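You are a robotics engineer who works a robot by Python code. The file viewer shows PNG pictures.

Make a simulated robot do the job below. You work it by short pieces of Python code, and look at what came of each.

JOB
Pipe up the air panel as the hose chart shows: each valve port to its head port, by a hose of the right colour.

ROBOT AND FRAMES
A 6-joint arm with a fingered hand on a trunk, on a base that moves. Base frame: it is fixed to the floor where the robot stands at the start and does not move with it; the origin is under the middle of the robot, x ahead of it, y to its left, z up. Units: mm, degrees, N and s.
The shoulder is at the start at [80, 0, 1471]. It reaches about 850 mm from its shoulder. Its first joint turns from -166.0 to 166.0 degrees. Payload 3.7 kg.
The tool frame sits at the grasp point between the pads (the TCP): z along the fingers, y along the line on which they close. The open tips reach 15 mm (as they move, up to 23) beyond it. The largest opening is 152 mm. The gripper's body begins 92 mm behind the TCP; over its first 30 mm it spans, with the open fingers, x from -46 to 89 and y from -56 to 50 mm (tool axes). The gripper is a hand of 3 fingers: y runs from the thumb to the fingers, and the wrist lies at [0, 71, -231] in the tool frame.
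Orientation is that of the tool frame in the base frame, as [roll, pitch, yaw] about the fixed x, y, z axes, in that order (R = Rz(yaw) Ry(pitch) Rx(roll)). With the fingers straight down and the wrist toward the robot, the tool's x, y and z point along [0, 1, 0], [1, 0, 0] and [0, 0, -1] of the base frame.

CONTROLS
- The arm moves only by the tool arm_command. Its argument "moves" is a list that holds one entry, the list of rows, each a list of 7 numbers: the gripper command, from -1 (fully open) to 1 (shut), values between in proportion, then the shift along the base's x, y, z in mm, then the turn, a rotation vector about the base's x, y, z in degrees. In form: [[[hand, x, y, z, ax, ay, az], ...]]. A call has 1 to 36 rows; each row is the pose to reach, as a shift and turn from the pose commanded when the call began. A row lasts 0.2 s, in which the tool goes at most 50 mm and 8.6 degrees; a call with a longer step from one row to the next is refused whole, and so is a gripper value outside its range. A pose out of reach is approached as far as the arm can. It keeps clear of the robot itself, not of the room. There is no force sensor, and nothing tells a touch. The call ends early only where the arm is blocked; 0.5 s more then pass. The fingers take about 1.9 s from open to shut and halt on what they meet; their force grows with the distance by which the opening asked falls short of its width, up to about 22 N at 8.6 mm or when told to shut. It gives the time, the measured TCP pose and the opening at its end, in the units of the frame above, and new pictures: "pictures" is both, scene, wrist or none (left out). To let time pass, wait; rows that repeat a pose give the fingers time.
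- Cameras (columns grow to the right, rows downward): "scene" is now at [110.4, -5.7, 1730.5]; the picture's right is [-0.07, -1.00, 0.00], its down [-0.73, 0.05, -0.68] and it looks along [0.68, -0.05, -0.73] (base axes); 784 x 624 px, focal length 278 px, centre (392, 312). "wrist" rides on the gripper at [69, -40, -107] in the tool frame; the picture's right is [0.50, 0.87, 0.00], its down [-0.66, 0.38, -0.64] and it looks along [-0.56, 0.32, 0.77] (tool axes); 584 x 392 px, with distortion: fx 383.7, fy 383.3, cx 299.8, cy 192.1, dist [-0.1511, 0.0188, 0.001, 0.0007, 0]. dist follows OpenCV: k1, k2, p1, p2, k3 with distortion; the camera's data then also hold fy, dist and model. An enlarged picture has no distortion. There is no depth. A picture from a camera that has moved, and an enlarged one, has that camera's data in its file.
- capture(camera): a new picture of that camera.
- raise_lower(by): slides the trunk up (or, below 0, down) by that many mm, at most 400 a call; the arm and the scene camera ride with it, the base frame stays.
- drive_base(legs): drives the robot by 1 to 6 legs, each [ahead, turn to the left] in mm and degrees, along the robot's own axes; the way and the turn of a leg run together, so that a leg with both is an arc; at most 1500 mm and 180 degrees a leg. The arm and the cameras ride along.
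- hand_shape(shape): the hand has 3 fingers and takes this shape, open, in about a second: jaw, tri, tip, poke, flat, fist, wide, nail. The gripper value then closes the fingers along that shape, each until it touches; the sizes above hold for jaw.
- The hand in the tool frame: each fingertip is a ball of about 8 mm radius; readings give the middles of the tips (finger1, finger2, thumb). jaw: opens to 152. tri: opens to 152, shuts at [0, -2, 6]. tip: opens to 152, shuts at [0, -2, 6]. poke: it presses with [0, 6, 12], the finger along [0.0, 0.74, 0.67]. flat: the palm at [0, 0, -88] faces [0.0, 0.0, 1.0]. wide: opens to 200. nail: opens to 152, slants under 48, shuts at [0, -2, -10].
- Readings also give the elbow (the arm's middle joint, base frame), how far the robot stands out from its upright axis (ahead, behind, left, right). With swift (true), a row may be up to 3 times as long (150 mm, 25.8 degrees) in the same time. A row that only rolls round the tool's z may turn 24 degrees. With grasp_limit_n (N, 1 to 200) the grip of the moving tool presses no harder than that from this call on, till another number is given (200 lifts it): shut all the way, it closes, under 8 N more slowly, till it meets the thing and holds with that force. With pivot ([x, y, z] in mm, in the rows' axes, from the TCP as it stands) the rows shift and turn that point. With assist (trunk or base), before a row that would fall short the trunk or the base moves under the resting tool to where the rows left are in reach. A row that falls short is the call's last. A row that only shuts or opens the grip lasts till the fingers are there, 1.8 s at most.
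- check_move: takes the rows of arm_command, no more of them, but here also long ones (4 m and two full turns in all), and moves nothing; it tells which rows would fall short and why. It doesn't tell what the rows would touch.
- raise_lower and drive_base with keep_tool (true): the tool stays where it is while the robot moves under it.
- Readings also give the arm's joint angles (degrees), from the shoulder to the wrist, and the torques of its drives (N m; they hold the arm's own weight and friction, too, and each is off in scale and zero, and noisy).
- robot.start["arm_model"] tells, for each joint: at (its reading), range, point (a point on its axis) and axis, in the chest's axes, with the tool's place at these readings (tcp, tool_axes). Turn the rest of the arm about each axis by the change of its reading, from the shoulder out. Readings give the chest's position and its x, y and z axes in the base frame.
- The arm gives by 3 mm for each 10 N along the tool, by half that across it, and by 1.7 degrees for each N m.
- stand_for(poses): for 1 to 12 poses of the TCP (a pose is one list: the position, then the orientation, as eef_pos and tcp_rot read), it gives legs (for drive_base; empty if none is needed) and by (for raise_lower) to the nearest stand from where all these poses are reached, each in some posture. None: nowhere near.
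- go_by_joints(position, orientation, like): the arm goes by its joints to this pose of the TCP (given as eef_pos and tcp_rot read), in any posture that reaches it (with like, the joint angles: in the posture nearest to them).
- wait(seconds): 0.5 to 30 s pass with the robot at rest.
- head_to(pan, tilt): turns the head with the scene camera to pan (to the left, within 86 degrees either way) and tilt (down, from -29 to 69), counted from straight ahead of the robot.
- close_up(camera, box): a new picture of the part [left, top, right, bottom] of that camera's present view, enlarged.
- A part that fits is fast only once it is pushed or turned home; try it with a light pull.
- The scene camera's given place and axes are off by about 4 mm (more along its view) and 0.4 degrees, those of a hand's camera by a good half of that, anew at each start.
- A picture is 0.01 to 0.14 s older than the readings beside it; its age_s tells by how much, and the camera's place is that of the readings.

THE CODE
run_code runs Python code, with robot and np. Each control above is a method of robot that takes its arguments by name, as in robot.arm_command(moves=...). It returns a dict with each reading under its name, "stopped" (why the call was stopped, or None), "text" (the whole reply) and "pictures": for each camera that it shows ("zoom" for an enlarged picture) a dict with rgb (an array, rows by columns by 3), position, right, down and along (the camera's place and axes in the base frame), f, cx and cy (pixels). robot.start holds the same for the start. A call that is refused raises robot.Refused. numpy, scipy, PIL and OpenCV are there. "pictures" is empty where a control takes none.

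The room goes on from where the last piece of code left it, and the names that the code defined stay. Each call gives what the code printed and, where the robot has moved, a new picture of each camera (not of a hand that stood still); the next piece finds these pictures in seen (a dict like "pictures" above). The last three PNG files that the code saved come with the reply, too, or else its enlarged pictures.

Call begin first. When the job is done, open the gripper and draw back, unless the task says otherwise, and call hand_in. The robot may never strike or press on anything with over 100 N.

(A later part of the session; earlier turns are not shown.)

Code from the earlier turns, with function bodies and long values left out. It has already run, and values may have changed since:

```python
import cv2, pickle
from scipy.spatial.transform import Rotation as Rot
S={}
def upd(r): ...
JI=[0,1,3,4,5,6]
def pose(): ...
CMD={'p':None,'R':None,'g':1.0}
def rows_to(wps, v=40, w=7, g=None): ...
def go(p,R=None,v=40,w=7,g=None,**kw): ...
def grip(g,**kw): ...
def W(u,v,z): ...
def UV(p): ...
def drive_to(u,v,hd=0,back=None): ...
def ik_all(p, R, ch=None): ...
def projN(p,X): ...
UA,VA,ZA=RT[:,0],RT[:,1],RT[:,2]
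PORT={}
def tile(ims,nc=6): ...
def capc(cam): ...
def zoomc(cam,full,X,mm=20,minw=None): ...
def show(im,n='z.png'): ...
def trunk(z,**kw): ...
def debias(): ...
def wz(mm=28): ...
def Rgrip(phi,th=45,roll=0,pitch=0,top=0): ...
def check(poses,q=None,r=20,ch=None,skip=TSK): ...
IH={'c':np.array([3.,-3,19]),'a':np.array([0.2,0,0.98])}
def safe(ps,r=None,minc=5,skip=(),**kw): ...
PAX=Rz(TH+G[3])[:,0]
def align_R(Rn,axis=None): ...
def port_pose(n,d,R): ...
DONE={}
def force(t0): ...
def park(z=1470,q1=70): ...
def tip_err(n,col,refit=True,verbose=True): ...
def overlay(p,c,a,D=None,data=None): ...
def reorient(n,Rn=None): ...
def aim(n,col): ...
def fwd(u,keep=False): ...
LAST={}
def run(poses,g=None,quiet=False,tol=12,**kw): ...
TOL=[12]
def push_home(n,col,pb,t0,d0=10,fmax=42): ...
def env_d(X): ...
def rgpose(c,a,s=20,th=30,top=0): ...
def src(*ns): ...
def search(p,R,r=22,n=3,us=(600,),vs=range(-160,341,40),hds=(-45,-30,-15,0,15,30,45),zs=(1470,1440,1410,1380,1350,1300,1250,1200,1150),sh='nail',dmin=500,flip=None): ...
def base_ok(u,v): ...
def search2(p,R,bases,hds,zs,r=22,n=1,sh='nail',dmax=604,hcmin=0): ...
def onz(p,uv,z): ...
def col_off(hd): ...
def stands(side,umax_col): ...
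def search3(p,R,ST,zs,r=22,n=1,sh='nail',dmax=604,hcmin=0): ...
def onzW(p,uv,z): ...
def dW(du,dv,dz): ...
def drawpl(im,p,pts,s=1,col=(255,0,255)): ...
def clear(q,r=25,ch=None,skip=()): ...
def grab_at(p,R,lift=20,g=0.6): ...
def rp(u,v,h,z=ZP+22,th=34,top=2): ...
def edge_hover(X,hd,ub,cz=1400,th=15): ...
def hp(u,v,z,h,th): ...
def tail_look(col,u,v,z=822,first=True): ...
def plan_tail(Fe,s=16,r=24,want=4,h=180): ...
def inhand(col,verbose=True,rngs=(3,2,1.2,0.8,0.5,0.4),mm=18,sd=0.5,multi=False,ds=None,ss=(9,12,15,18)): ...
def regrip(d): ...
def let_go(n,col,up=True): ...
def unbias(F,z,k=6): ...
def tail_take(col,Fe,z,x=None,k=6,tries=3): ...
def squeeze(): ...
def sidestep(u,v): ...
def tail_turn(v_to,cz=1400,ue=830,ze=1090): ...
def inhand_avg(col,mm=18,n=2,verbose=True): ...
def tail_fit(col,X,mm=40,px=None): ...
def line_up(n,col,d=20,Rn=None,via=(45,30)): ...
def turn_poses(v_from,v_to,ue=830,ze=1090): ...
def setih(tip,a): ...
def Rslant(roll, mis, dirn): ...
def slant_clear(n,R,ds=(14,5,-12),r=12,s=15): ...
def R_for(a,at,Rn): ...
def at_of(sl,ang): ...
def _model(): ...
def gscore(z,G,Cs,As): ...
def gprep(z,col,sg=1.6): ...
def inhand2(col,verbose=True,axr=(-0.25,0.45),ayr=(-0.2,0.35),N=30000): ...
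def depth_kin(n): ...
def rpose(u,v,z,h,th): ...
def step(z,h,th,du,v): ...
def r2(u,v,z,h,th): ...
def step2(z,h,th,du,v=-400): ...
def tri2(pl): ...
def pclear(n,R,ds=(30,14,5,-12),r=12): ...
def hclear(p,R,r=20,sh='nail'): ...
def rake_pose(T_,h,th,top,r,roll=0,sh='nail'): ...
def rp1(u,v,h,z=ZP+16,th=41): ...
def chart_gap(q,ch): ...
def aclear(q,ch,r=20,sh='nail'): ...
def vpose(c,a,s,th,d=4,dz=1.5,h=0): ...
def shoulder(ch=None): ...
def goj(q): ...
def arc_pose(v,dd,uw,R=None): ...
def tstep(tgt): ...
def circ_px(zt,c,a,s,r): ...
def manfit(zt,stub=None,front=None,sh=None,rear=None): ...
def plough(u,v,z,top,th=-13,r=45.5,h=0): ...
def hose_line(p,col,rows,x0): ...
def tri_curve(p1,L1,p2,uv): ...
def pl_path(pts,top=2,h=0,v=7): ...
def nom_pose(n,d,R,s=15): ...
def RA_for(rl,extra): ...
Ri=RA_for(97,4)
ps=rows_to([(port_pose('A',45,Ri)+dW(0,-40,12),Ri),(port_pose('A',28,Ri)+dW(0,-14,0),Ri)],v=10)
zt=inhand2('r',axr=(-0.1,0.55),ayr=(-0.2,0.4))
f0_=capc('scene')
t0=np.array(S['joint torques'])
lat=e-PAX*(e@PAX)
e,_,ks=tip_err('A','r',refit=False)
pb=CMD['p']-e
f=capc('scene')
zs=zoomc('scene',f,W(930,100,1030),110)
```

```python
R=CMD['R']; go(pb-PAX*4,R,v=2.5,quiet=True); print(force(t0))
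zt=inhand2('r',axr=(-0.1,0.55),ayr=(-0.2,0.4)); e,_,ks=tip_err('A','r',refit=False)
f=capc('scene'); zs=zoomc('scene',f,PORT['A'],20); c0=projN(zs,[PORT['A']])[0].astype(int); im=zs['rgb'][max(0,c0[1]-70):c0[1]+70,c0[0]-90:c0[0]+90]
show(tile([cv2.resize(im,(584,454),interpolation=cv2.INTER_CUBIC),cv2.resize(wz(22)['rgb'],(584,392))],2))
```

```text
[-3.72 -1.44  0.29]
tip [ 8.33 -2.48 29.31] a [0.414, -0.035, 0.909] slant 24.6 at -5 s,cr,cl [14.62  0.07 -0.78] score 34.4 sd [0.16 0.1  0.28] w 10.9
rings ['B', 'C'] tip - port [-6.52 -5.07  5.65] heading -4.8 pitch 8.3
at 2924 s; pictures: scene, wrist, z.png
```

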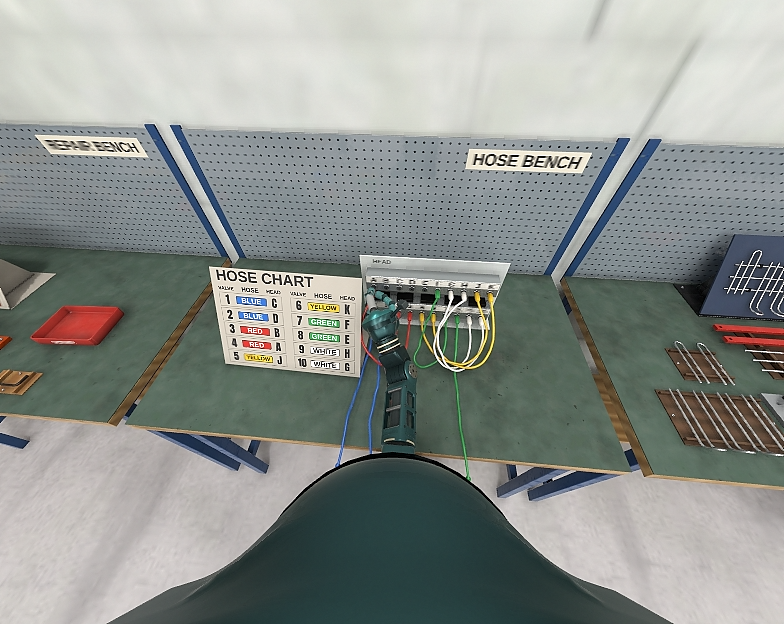

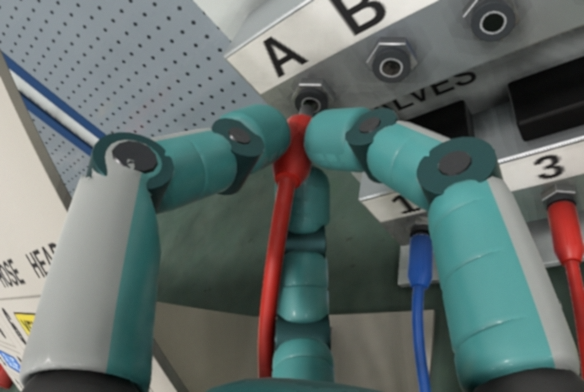

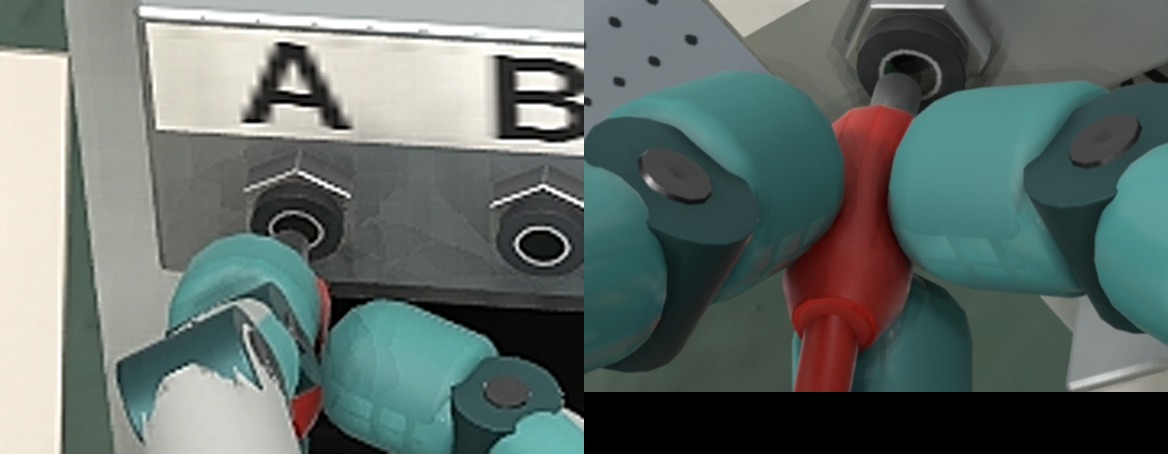

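```python
setih((3.19,-0.37,33.07),(0.216,0.057))
pb=pb+dW(0,-0.6,0); go(pb-PAX*3,R,v=2,quiet=True); t1=np.array(S['joint torques']); ims=[]
for d,dv in((0,0),(2.5,0),(5,0.6),(7.5,1.3)):
    go(pb+PAX*d+VA*dv,R,v=1.3,quiet=True); Fo=force(t1); e,_,ks=tip_err('A','r',refit=False,verbose=False); print(d,Fo,UV(e),ks,S['grip_width'])
    if d>=2: ims.append(cv2.resize(wz(20)['rgb'],None,fx=0.66,fy=0.66))
    if Fo[0]<-8.5: break
show(tile(ims,3))
```

```text
0 [-0.25 -0.68 -0.22] [-0.76 -0.87  0.79] ['B', 'C'] 10.9
2.5 [-0.57 -0.3  -0.35] [ 0.83 -0.79  1.2 ] ['B', 'C'] 11.0
5 [-4.86 -1.11  0.29] [ 2.65 -0.65  0.18] ['B', 'C'] 10.7
7.5 [-3.99 -1.78 -0.13] [4.85 0.56 0.45] ['B', 'C'] 10.8
at 2927 s; pictures: scene, wrist, z.png
```

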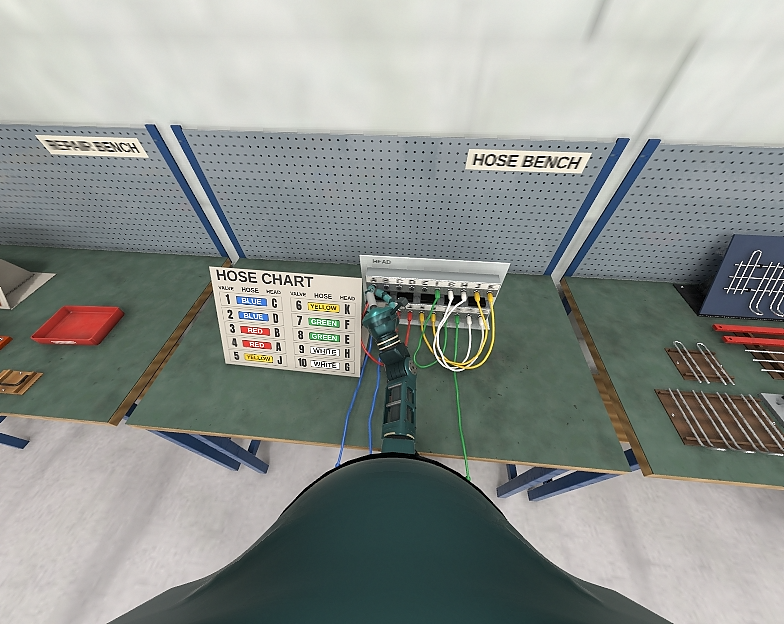

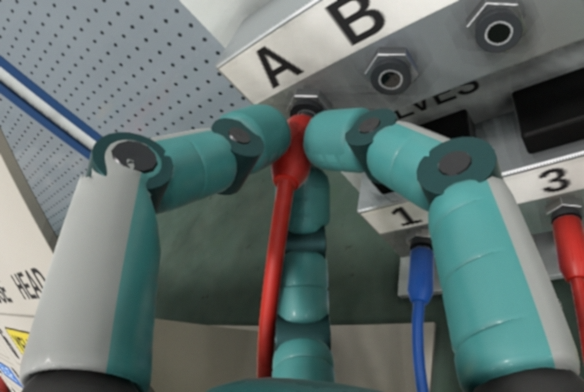

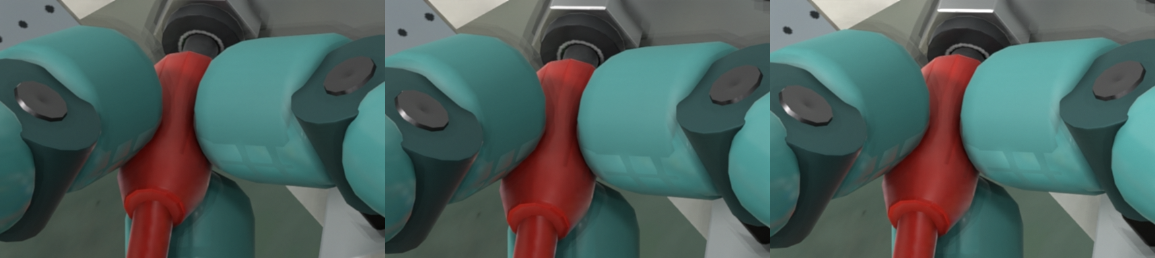

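```python
pb2=pb+VA*1.9
go(pb2+PAX*9.5,R,v=1.3,quiet=True); print(force(t1))
grip(1.0,grasp_limit_n=15,quiet=True); upd(robot.wait(seconds=0.7)); print(S['grip_width'],S['fingertips'],force(t1))
ok,im=push_home('A','r',pb2,t1,d0=13,fmax=32); print(ok)
f=capc('scene'); zs=zoomc('scene',f,W(930,100,1030),110); show(zs['rgb'],'s.png'); show(im)
```

```text
[-6.3  -2.17 -0.31]
11.4 [[8.3, 4.2, 3.5], [-11.6, 7.0, 5.8], [-0.3, -13.8, 5.4]] [-5.77 -2.09 -0.18]
push [(13, -12, 7.4), (16, -16, 8.2), (19, -15, 11.8), (22, -17, 13.2)]
pull F [ 8.81 -1.54  0.61] tip [11.47  0.69 -0.26]
True
at 2934 s; pictures: scene, wrist, s.png, z.png
```

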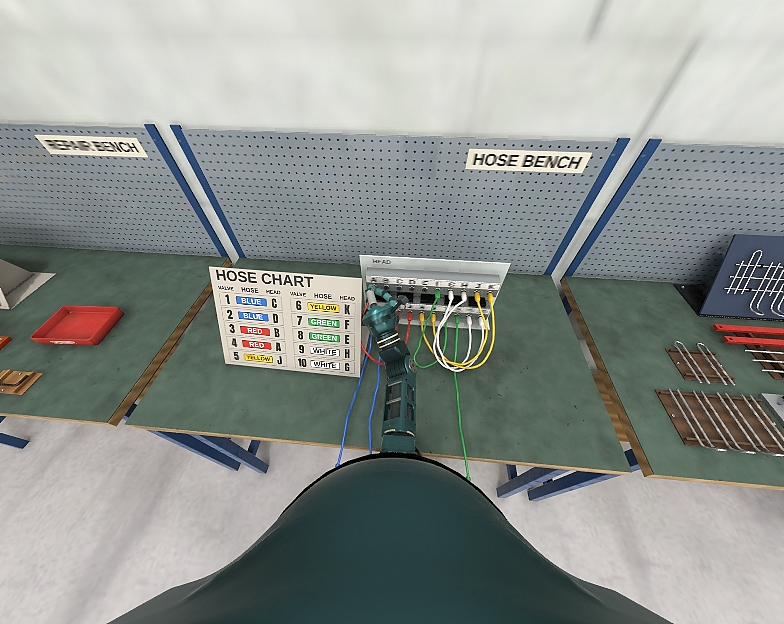

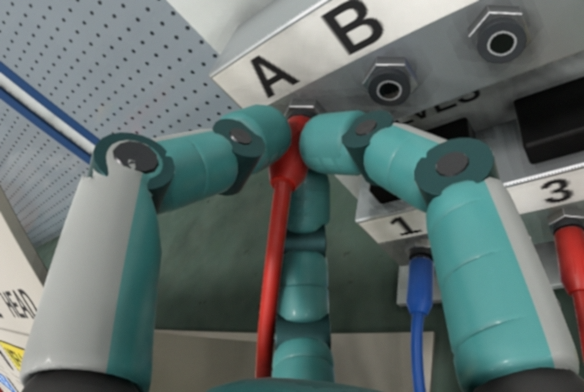

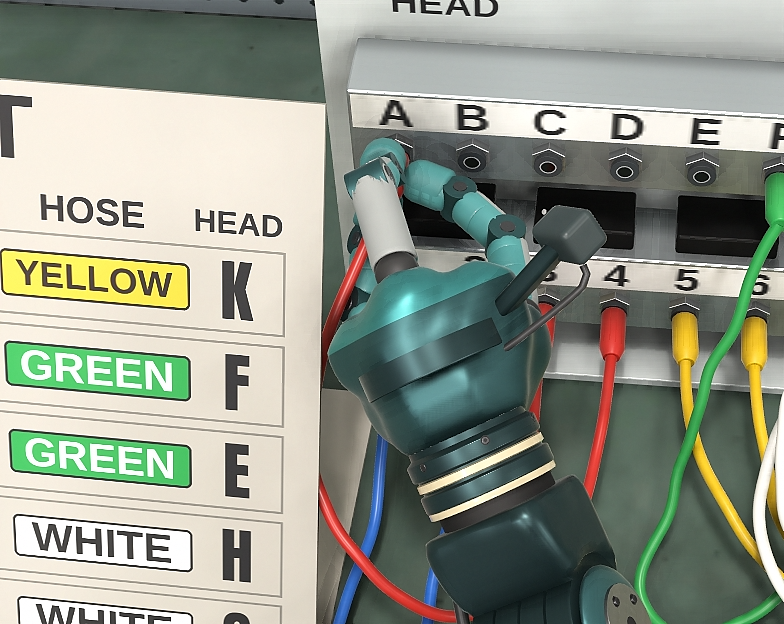

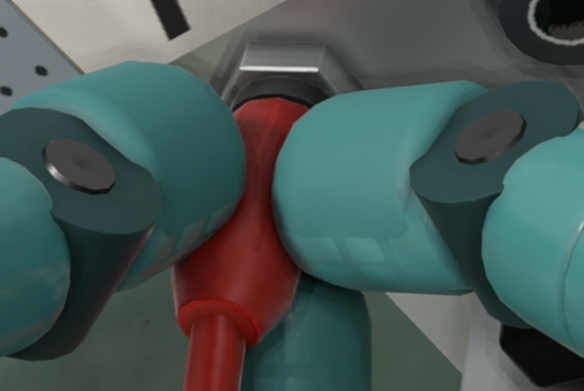

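```python
TOL[0]=30
for d in(20,23,26):
    go(pb2+PAX*d,R,v=2,quiet=True); Fo=force(t1); e,_,ks=tip_err('A','r',refit=False,verbose=False); print(d,Fo,UV(e))
    if Fo[0]<-24: break
go(pb2+PAX*13.5,R,v=3,quiet=True); TOL[0]=12
DONE['A']='r'; grip(0.7,quiet=True); print(S['fingertips']); pA=CMD['p'].copy()
ps=rows_to([(pA+dW(-12,-3,0),R),(pA+dW(-32,-9,0),R)],v=4); print(check(ps,r=19)); run(ps,quiet=True)
z=zoomc('wrist',capc('wrist'),PORT['A']-PAX*14,36); show(overlay(z,PORT['A'],PAX))
```

```text
20 [-13.86  -2.81  -2.55] [12.58  0.62  0.5 ]
23 [-18.99  -3.61  -2.95] [13.42  0.67  0.49]
26 [-21.5   -6.2   -4.07] [14.94 -0.2   0.58]
[[17.8, 9.8, 5.6], [-17.2, 9.8, 5.7], [-0.2, -19.3, 5.9]]
{'q': [5, 9, 79, 141, -49, 21], 'margin': 20.9, 'err': 0.0, 'clear': (4.9, 'j2', 'chart'), 'jump': 1.2}
at 2942 s; pictures: scene, wrist, z.png
```

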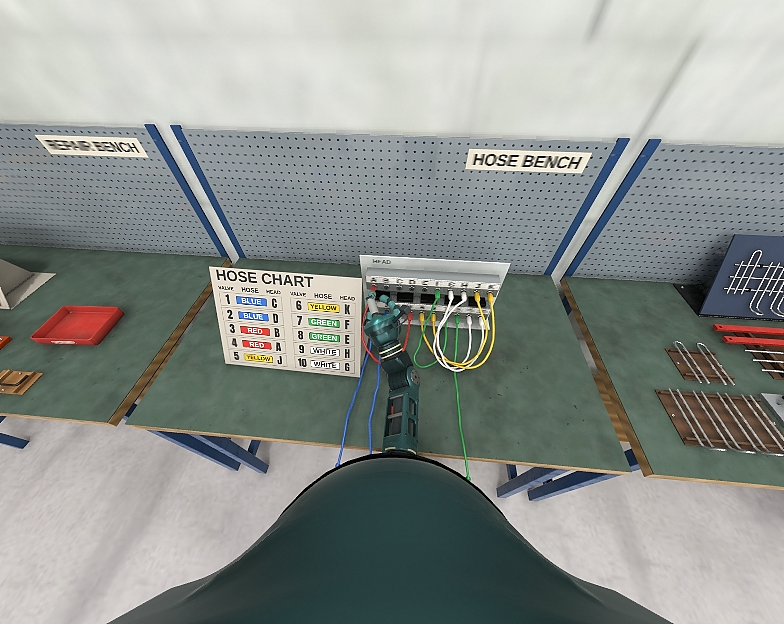

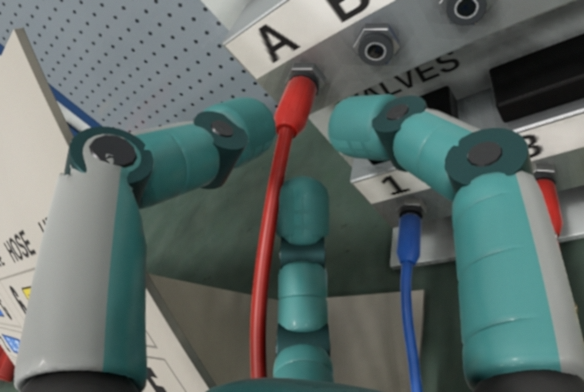

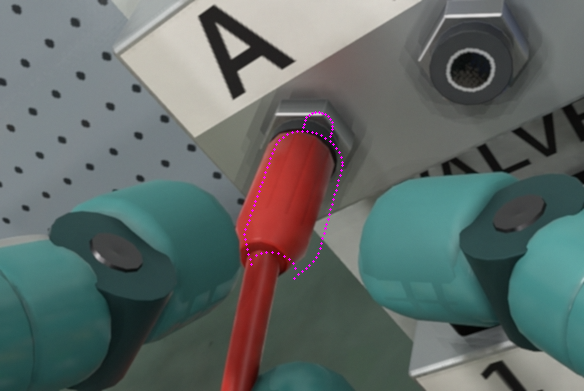

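```python
ps=rows_to([(pA+dW(-60,-24,0),R),(pA+dW(-100,-62,8),R)],v=7); print(check(ps,r=19)); safe(ps,r=19,minc=3,quiet=True); im=capc('wrist')['rgb']
ps=rows_to([(pA+dW(-125,-85,60),R),(pA+dW(-135,-100,110),Rslant(50,8,88))],v=12,w=6); print(check(ps,r=19)); safe(ps,r=19,quiet=True); debias()
park(1478,60); fwd(262)
f=capc('scene'); zs=zoomc('scene',f,W(850,30,920),260); show(zs['rgb'],'s.png'); show(im)
```

```text
{'q': [16, -2, 94, 132, -53, 35], 'margin': 23.5, 'err': 0.0, 'clear': (11.4, 'j2', 'chart'), 'jump': 1.6}
{'q': [26, -4, 124, 90, -65, 44], 'margin': 22.8, 'err': 0.0, 'clear': (61.8, 'j3', 'chart'), 'jump': 4.0}
base uv [255.13 -10.72] hd 4.7 stop None chest z 1478.0 out [369.0, 268.0, 304.0, 460.0]
at 2958 s; pictures: scene, wrist, s.png, z.png
```

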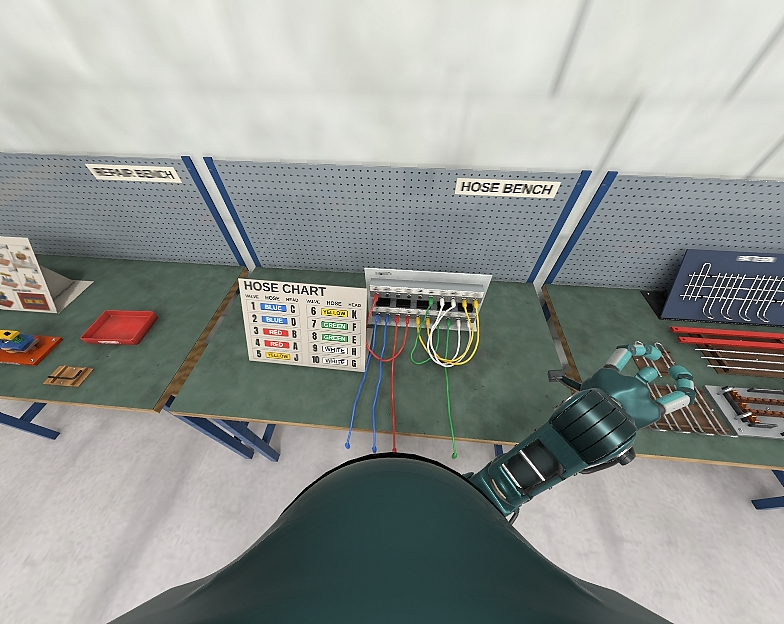

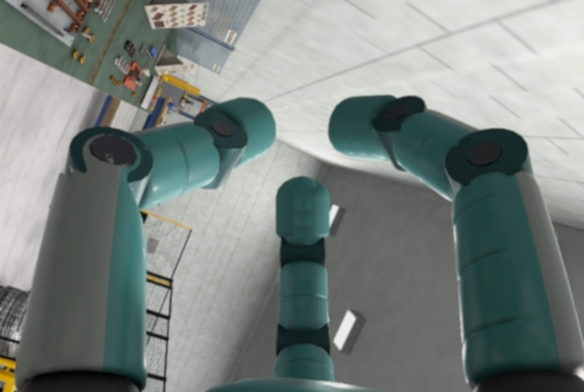

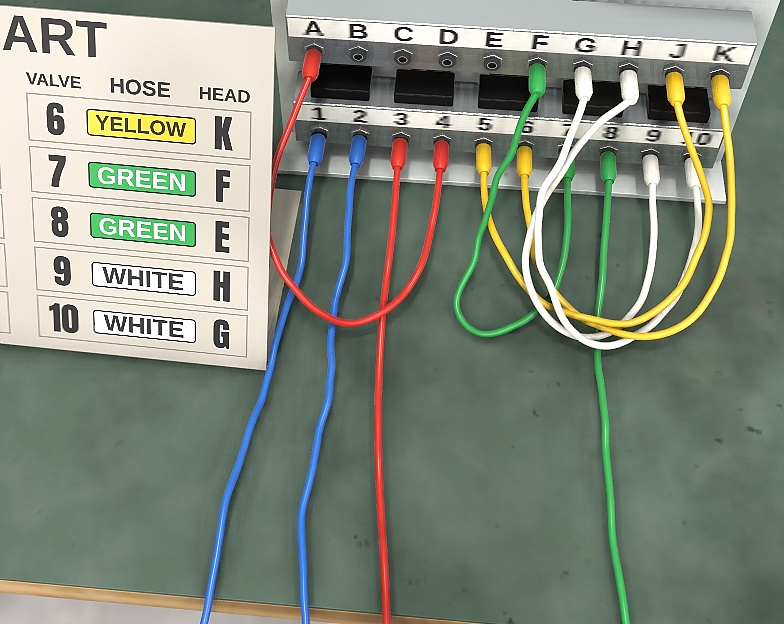

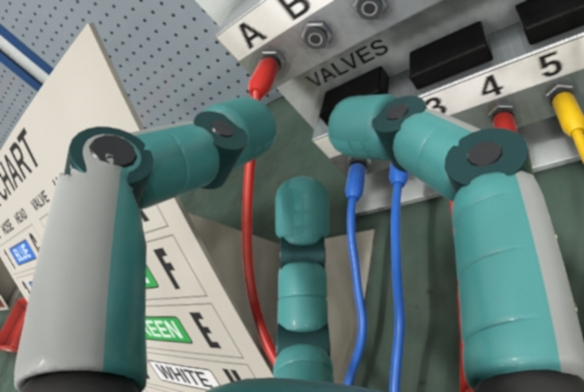

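```python
fwd(235)
Fe,z=tail_look('r',588,15,824)
Fu=unbias(Fe,z,9); R=Rgrip(180,-7); p=Fu['c']-Fu['a']*16-R@np.array([0,0,6.])
print([(np.round(q[JI]).astype(int).tolist(),clear(q,24)) for q in ik_all(p,R) if q[5]<0 and abs(q[0])<100])
ok=tail_take('r',Fe,z,x=[0,0,97,7,0,9,p,R],k=10,tries=1)
zt=inhand2('r',axr=(-0.3,0.4),ayr=(-0.3,0.3)); show(overlay(zt,IH['c'],IH['a']),'w.png')
```

```text
base uv [240.56 -10.55] hd 4.6 stop None chest z 1478.8 out [367.0, 268.0, 304.0, 460.0]
80 [12, 0, 20, 28, 12, 0] plug [584.79  15.93 812.78] heading -90.3 pitch -89.4
[([-16, -12, 94, -44, -74, -87], (21.6, 'mid', 'table'))]
69 [12, 0, 11, 25, 12, 0] plug [585.05  14.47 817.25] heading -22.4 pitch -89.7
F [ 0.91 -0.12 -0.31]
in hand tip [-2.08 -1.93 32.07] a [-0.014, 0.023, 1.0] s 14.3 w 10.8 cc [-0.91 -0.96] 32 [5, 0, 9, 4, 7, 0]
NOT OK
tip [-5.19 -1.94 34.89] a [-0.12, 0.0, 0.993] slant 6.9 at 180 s,cr,cl [17.34 -0.17 -1.24] score 29.6 sd [0.21 0.31 0.39] w 10.8
at 2975 s; pictures: scene, wrist, z.png, w.png
```

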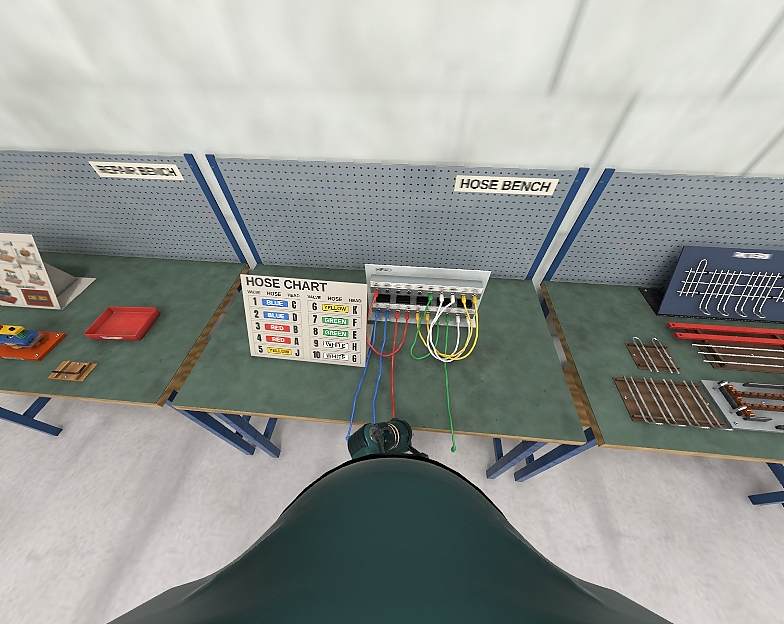

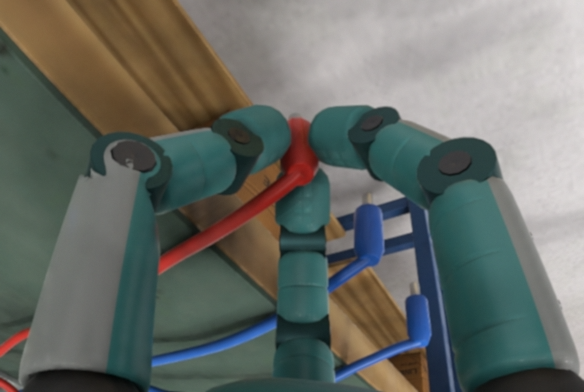

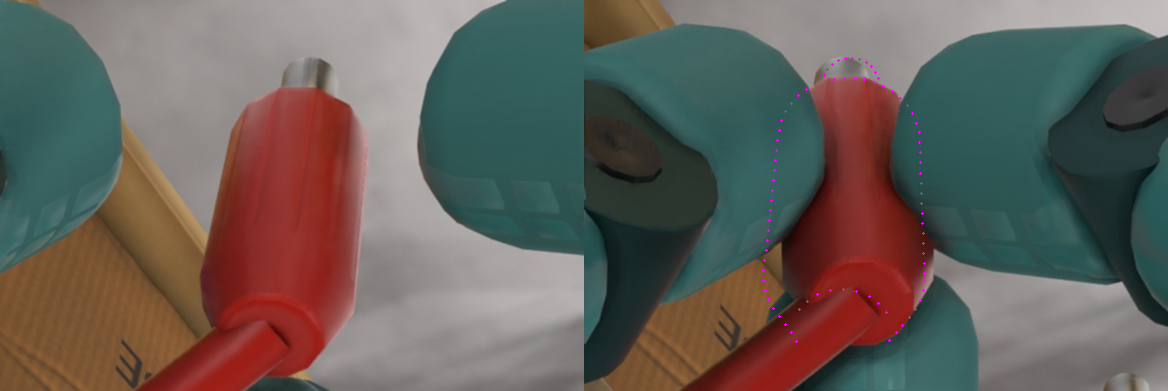

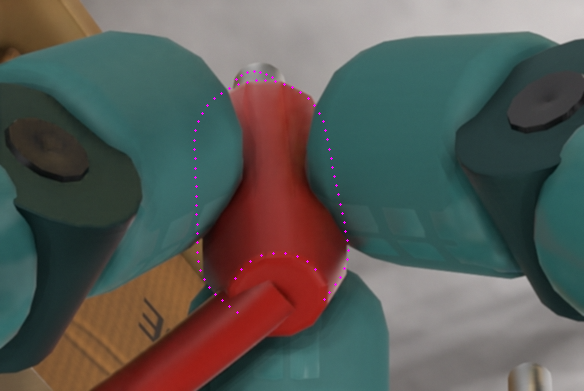

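```python
im=regrip([2.8,-0.2,0.8]); zt=inhand2('r',axr=(-0.3,0.4),ayr=(-0.3,0.3)); show(tile([im,overlay(zt,IH['c'],IH['a'])],2))
```

```text
[[12.1, 7.0, 6.4], [-10.8, 5.9, 6.3], [-0.2, -13.0, 5.7]] 10.7 (array([0.96, 0.07]), np.float64(13.12211141812427), np.float64(6.133333333333333))
tip [ 4.81  2.72 31.92] a [0.164, 0.123, 0.979] slant 11.8 at 37 s,cr,cl [14.35 -0.08 -0.73] score 32.6 sd [0.88 0.42 0.68] w 10.7
at 2980 s; pictures: scene, wrist, z.png
```

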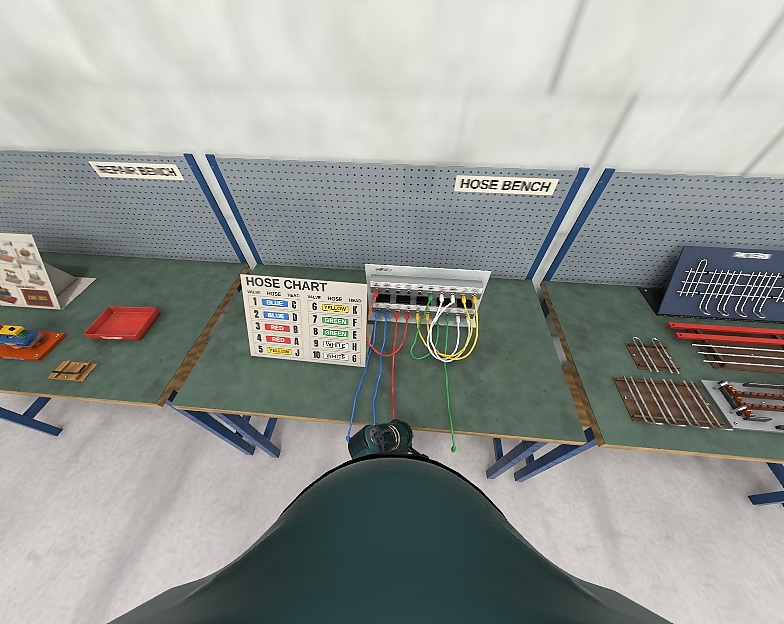

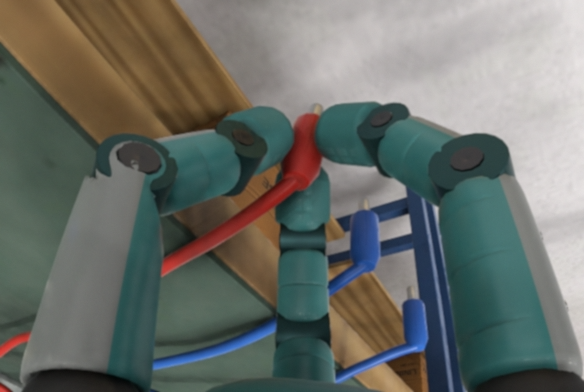

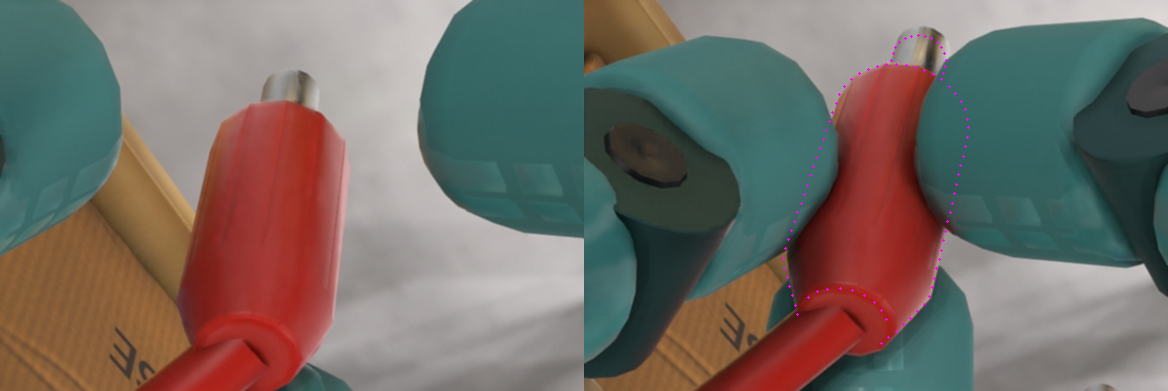

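```python
grip(1.0,grasp_limit_n=12,quiet=True); upd(robot.wait(seconds=0.7))
R=CMD['R']; pA=CMD['p'].copy(); vf=UV(pA)[1]
safe(rows_to([(pA+dW(2,0,45),R),(pA+dW(20,0,90),R)],v=10),r=14,quiet=True)
fwd(265)
TP=turn_poses(vf,0,815,1100); ps=rows_to(TP,v=15,w=5); print(check(ps,r=14)); safe(ps,r=14,quiet=True); print(S['grip_width'])
trunk(1360,keep_tool=True)
zt=inhand2('r'); show(overlay(zt,IH['c'],IH['a']))
print([(rl,pclear('B',RA_for(rl,0),ds=(25,4,-12))[:2],pclear('B',RA_for(rl,0),ds=(-12,10),r=19)[:2]) for rl in(45,55,65,75,85,95)])
```

```text
base uv [267.34  -6.34] hd 4.7 stop None chest z 1477.4 out [401.0, 268.0, 304.0, 304.0]
{'q': [19, -9, 107, 61, -56, 0], 'margin': 19.3, 'err': 0.0, 'clear': (115.0, 'j2', 'table'), 'jump': 5.6}
11.2
tip [ 4.01  0.79 31.59] a [0.127, 0.017, 0.992] slant 7.3 at 7 s,cr,cl [14.07 -0.02 -1.11] score 33.9 sd [0.17 0.1  0.3 ] w 11.2
[(45, (1.0, 'j2'), (-0.5, 'prox')), (55, (4.5, 'j2'), (0.9, 'j2')), (65, (9.2, 'j2'), (4.0, 'j2')), (75, (15.1, 'j2'), (10.0, 'j2')), (85, (20.2, 'body'), (17.5, 'j2')), (95, (20.9, 'body'), (20.9, 'body'))]
at 2997 s; pictures: scene, wrist, z.png
```

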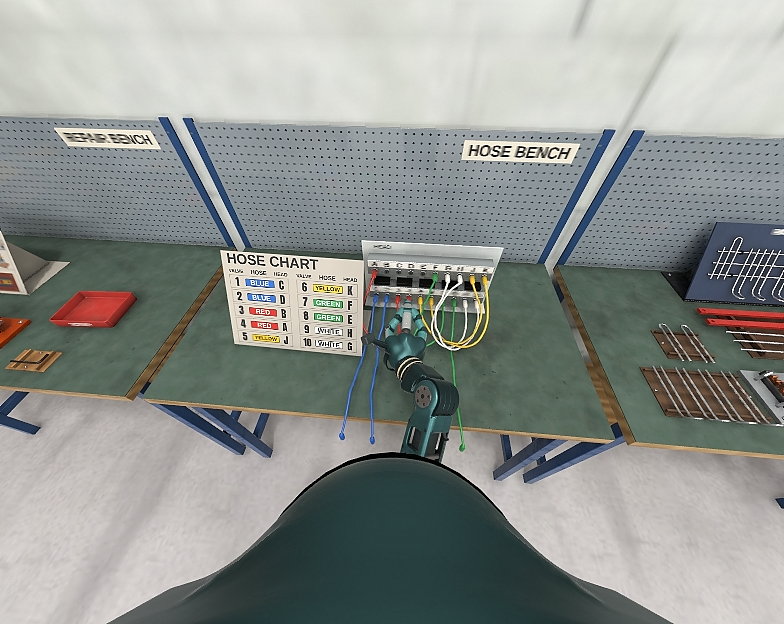

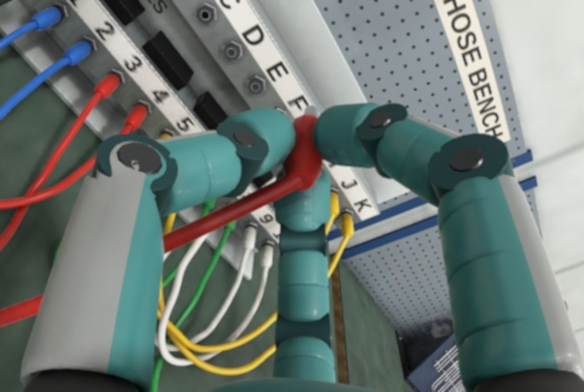

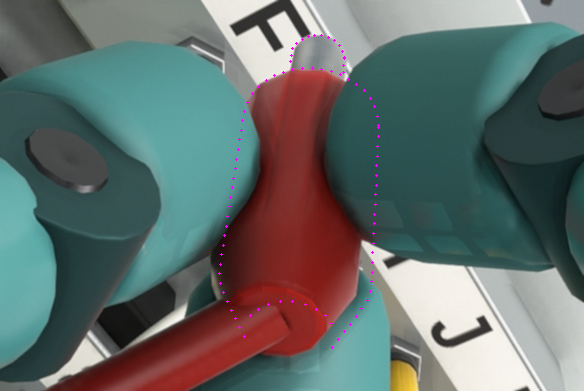

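```python
c_,a_=manfit(zt,stub=(291,346,35),front=71,sh=(211,361),rear=(228,327,284)); IH['c'],IH['a']=c_,a_
Ri=RA_for(85,0)
ps=rows_to([(W(845,10,1085),Ri)],v=12,w=6); print(check(ps,r=14)); safe(ps,r=14,quiet=True)
fwd(340)
ps=rows_to([(port_pose('B',45,Ri)+dW(0,-25,15),Ri),(port_pose('B',20,Ri),Ri)],v=10); print(check(ps,r=12)); safe(ps,r=12,minc=5,quiet=True); debias()
zt=inhand2('r'); e,_,ks=tip_err('B','r',refit=False)
show(overlay(zt,IH['c'],IH['a']))
```

```text
res [ 1.3 -1.   3.  -4.4 -0.6  0.7  1.6 -1.2  2.2 -0.5 -3.5] tip [ 3.32  1.45 32.48] a [0.11 0.06 0.99] s 14.962599658323024
{'q': [17, -3, 103, 124, -46, 31], 'margin': 20.0, 'err': 0.0, 'clear': (120.3, 'wrist', 'table'), 'jump': 5.9}
base uv [336.11  -3.79] hd 4.3 stop None chest z 1361.7 out [599.0, 268.0, 304.0, 304.0]
{'q': [4, 7, 80, 140, -46, 6], 'margin': 23.8, 'err': 0.0, 'clear': (22.9, 'j2', 'chart'), 'jump': 2.4}
tip [ 4.13  0.9  31.48] a [0.136, 0.03, 0.99] slant 8.0 at 13 s,cr,cl [14.    0.01 -1.38] score 33.7 sd [0.18 0.15 0.36] w 11.2
rings ['B', 'C', 'D'] tip - port [-22.46  -0.71   2.21] heading -0.4 pitch 2.1
at 3005 s; pictures: scene, wrist, z.png
```

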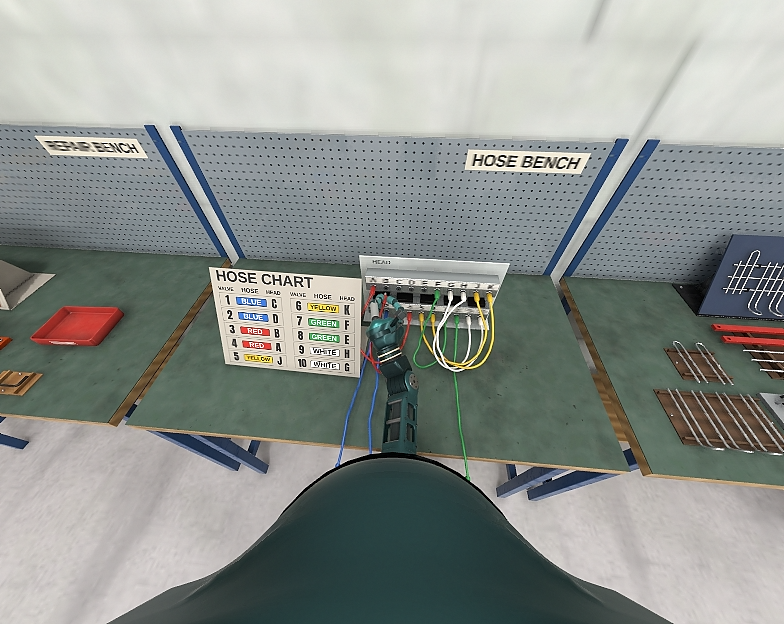

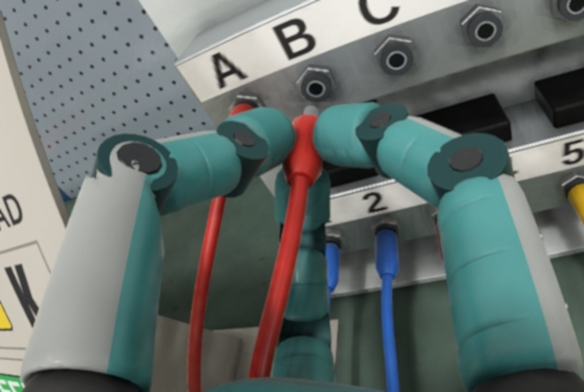

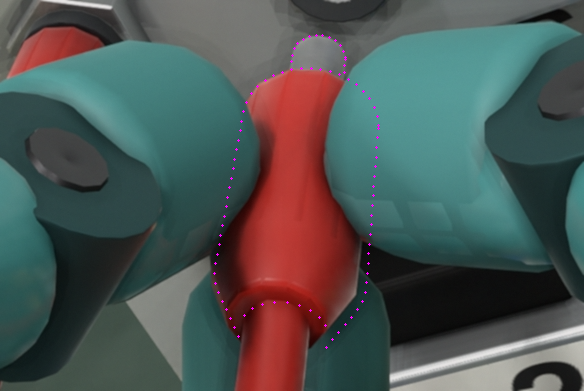

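```python
def insert(n,col,lim=18):
    pb=aim(n,col); R=CMD['R']; go(pb-PAX*6,R,v=3,quiet=True); go(pb-PAX*3,R,v=2,quiet=True); t1=np.array(S['joint torques']); LAST.update(pb=pb,t0=t1); ims=[wz(18)['rgb']]
    for d in(0,3,6,9):
        go(pb+PAX*d,R,v=1.5,quiet=True); Fo=force(t1); e,_,ks=tip_err(n,col,refit=False,verbose=False); print(d,Fo,UV(e),ks)
        if Fo[0]<-11.5: break
    ims.append(wz(18)['rgb'])
    if e@PAX<3.0:
        go(pb-PAX*11,R,v=3,quiet=True); print('NOT ENTERED'); show(tile(ims,2)); return False
    if lim: grip(1.0,grasp_limit_n=lim,quiet=True); upd(robot.wait(seconds=0.6))
    ok,im=push_home(n,col,pb,t1,d0=12,fmax=32); ims.append(im); print('SEATED' if ok else 'FAILED')
    show(tile([cv2.resize(i,None,fx=0.66,fy=0.66,interpolation=cv2.INTER_AREA) for i in ims],3)); return ok
setih((3.7,1.2,32.0),(0.123,0.048)); reorient('B'); ok=insert('B','r',lim=20)
```

```text
rings ['B', 'C', 'D'] tip - port [-11.6    0.58  -0.38] heading -0.2 pitch 0.3
rings ['B', 'C', 'D'] tip - port [-11.41  -0.13  -0.66] heading -0.2 pitch 0.2
0 [ 0.42  0.31 -0.29] [-0.38 -1.22  0.84] ['C', 'D']
3 [ 0.83 -0.02 -1.12] [ 0.81 -0.09  0.81] ['C', 'D']
6 [-5.37  0.46 -0.43] [ 3.42 -0.65  0.4 ] ['C', 'D']
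9 [-7.44  0.74 -0.58] [ 6.48 -0.53  0.12] ['C', 'D']
push [(12, -10, None), (15, -14, 8.6), (18, -13, 10.8), (21, -16, 12.8), (24, -21, 13.0)]
pull F [11.4   1.27 -1.4 ] tip [11.12 -0.91  0.79]
SEATED
at 3018 s; pictures: scene, wrist, z.png
```

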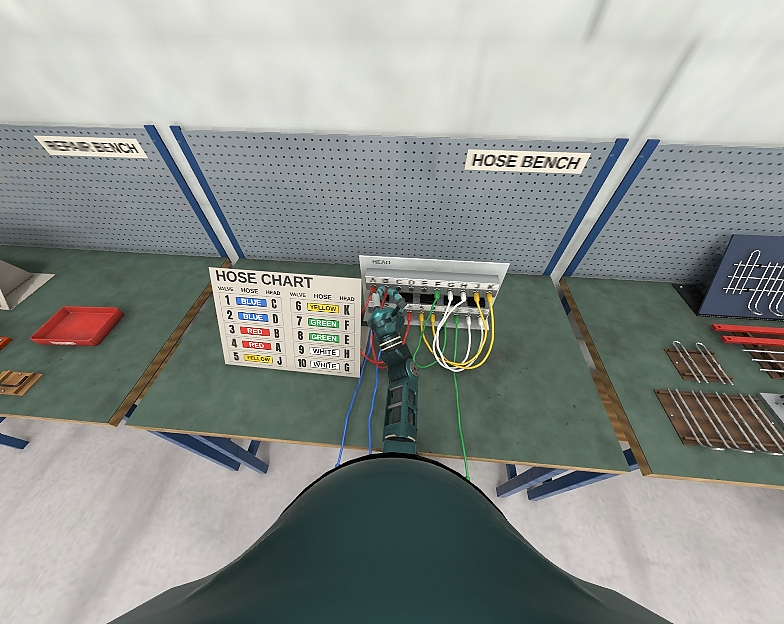

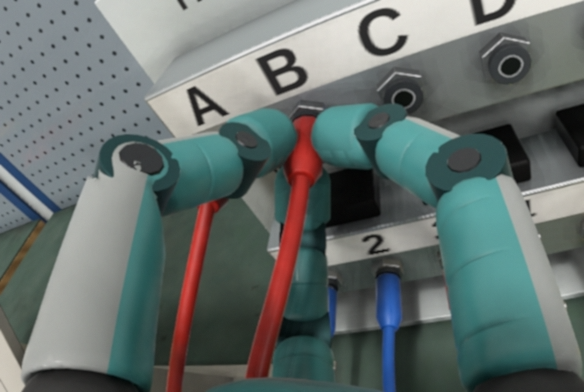

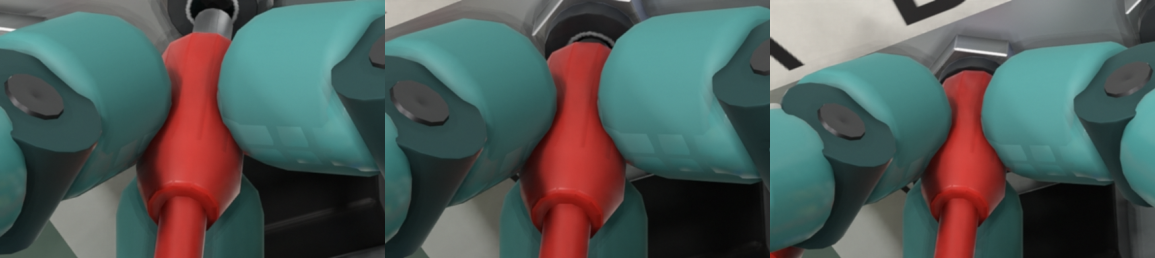

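```python
DONE['B']='r'; grip(0.68,quiet=True); pA=CMD['p'].copy(); R=CMD['R']
run(rows_to([(pA+dW(-12,-1,0),R),(pA+dW(-32,-5,0),R)],v=5),quiet=True)
z=zoomc('wrist',capc('wrist'),PORT['B']-PAX*14+VA*10,40); show(overlay(z,PORT['B'],PAX))
ps=rows_to([(pA+dW(-60,-16,0),R),(pA+dW(-100,-50,8),R)],v=8); print(check(ps,r=19)); safe(ps,r=19,minc=3,quiet=True)
ps=rows_to([(pA+dW(-125,-70,60),R),(pA+dW(-135,-80,110),Rslant(50,8,88))],v=12,w=6); safe(ps,r=19,quiet=True); debias()
park(1478,60); drive_to(245,60,0)
f=capc('scene'); zs=zoomc('scene',f,W(830,50,910),270); show(zs['rgb'],'s.png')
```

```text
{'q': [15, -4, 95, 130, -50, 21], 'margin': 25.7, 'err': 0.0, 'clear': (27.4, 'j2', 'chart'), 'jump': 1.5}
[[0, -39.3349589813711], [-111.14691025889218, 0], [0, 35.03495898137109]]
base uv [246.96  59.25] hd -1.2 stop None chest z 1478.3 out [369.0, 268.0, 304.0, 463.0]
at 3039 s; pictures: scene, wrist, z.png, s.png
```

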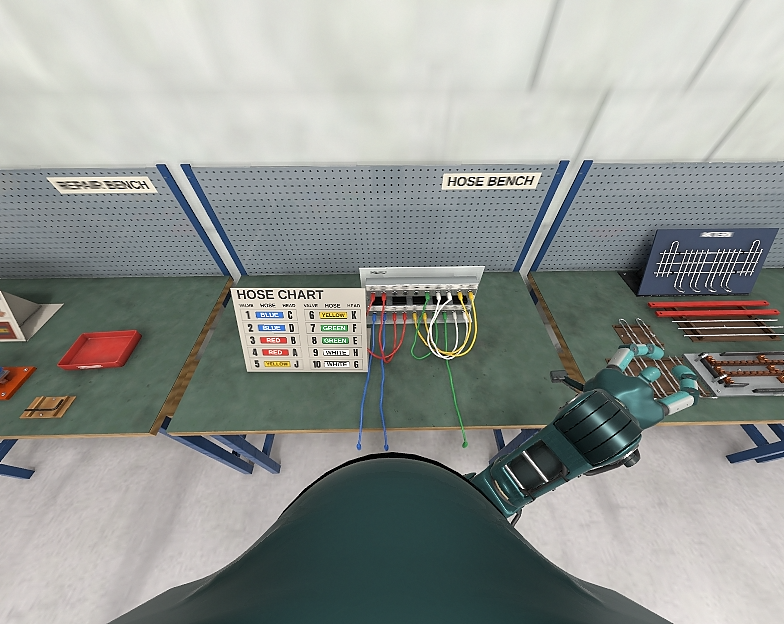

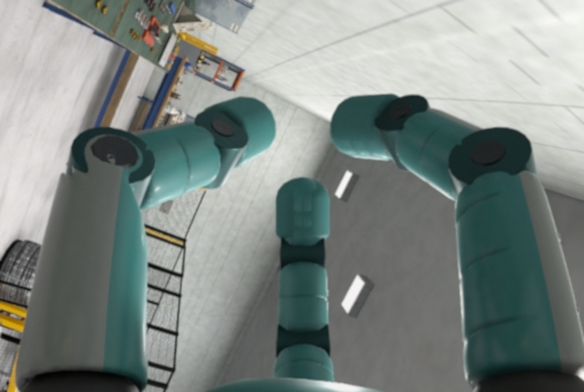

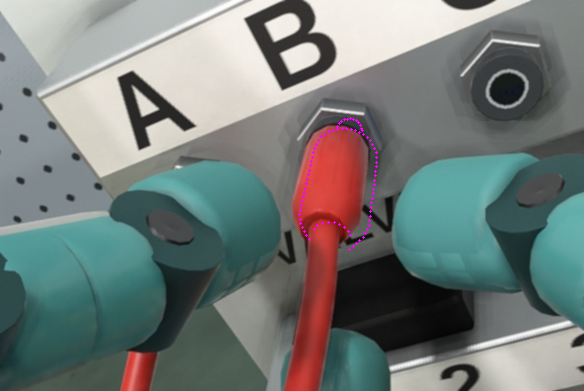

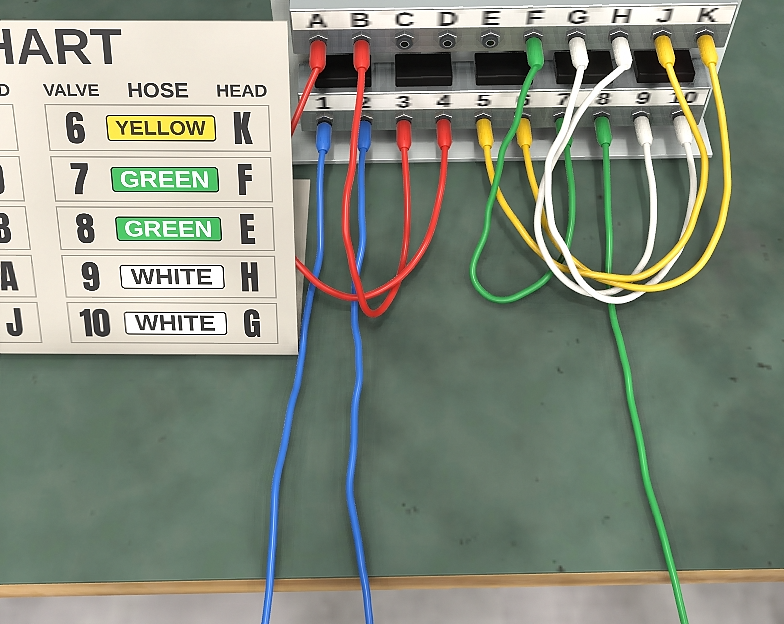

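```python
print(onzW(zs,(268,600),862),onzW(zs,(366,600),862))
Fe,z=tail_look('b',591,153,824); show(overlay(z,Fe['c'],Fe['a']))
Fu=unbias(Fe,z,7); R=Rgrip(180,-3); p=Fu['c']-Fu['a']*16-R@np.array([0,0,6.])
print([(np.round(q[JI]).astype(int).tolist(),clear(q,24)) for q in ik_all(p,R) if q[5]<0 and abs(q[0])<100])
```

```text
[614.32 149.52 862.  ] [612.75  75.4  862.  ]
65 [10, 3, 12, 23, 11, 0] plug [588.59 159.66 813.37] heading -107.2 pitch -88.6
[([-38, -4, 88, -42, -87, -79], (14.7, 'mid', 'table'))]
at 3048 s; pictures: scene, wrist, z.png
```

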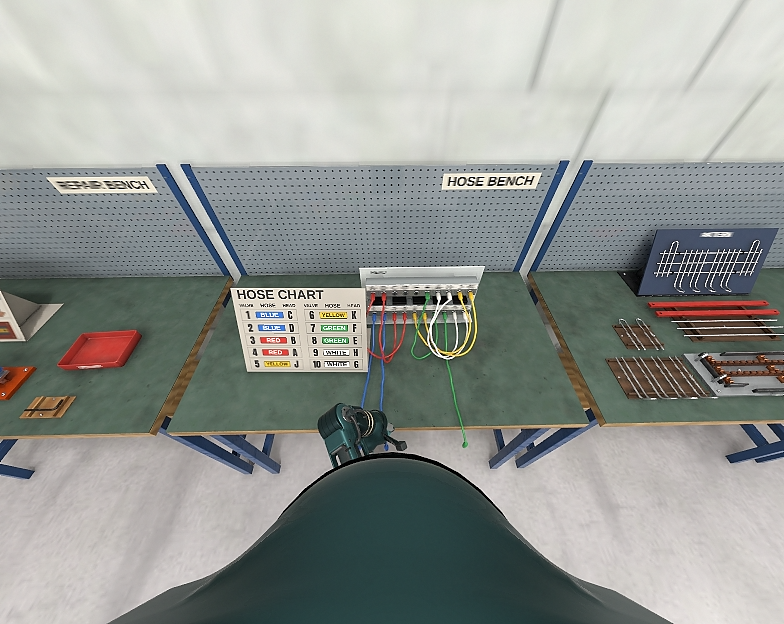

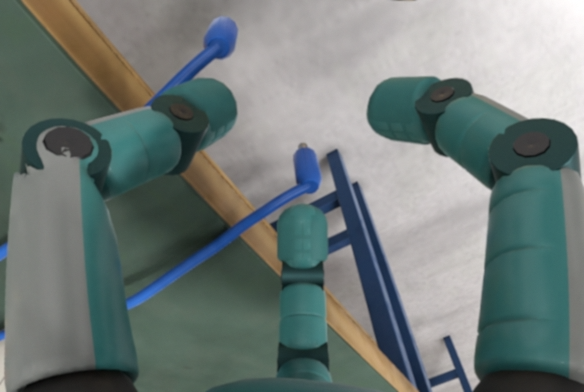

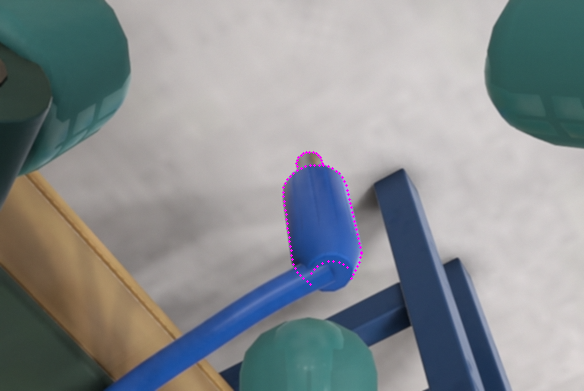

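```python
ok=tail_take('b',Fe,z,x=[0,0,93,3,0,9,p,R],k=9,tries=1)
zt=inhand2('b',axr=(-0.3,0.4),ayr=(-0.3,0.3)); show(overlay(zt,IH['c'],IH['a']),'w.png')
```

```text
54 [10, 0, 9, 18, 9, 0] plug [588.68 156.87 812.79] heading -127.2 pitch -89.2
F [ 0.21 -0.19  0.55]
in hand tip [ 1.93  4.88 32.02] a [0.096, 0.096, 0.991] s 14.0 w 7.8 cc [0.17 3.7 ] 30 [8, 1, 4, 6, 4, 0]
NOT OK
tip [ 2.72  5.77 31.66] a [0.131, 0.134, 0.982] slant 10.8 at 46 s,cr,cl [13.82 -0.03 -1.64] score 28.2 sd [0.41 0.42 0.25] w 7.8
at 3055 s; pictures: scene, wrist, z.png, w.png
```

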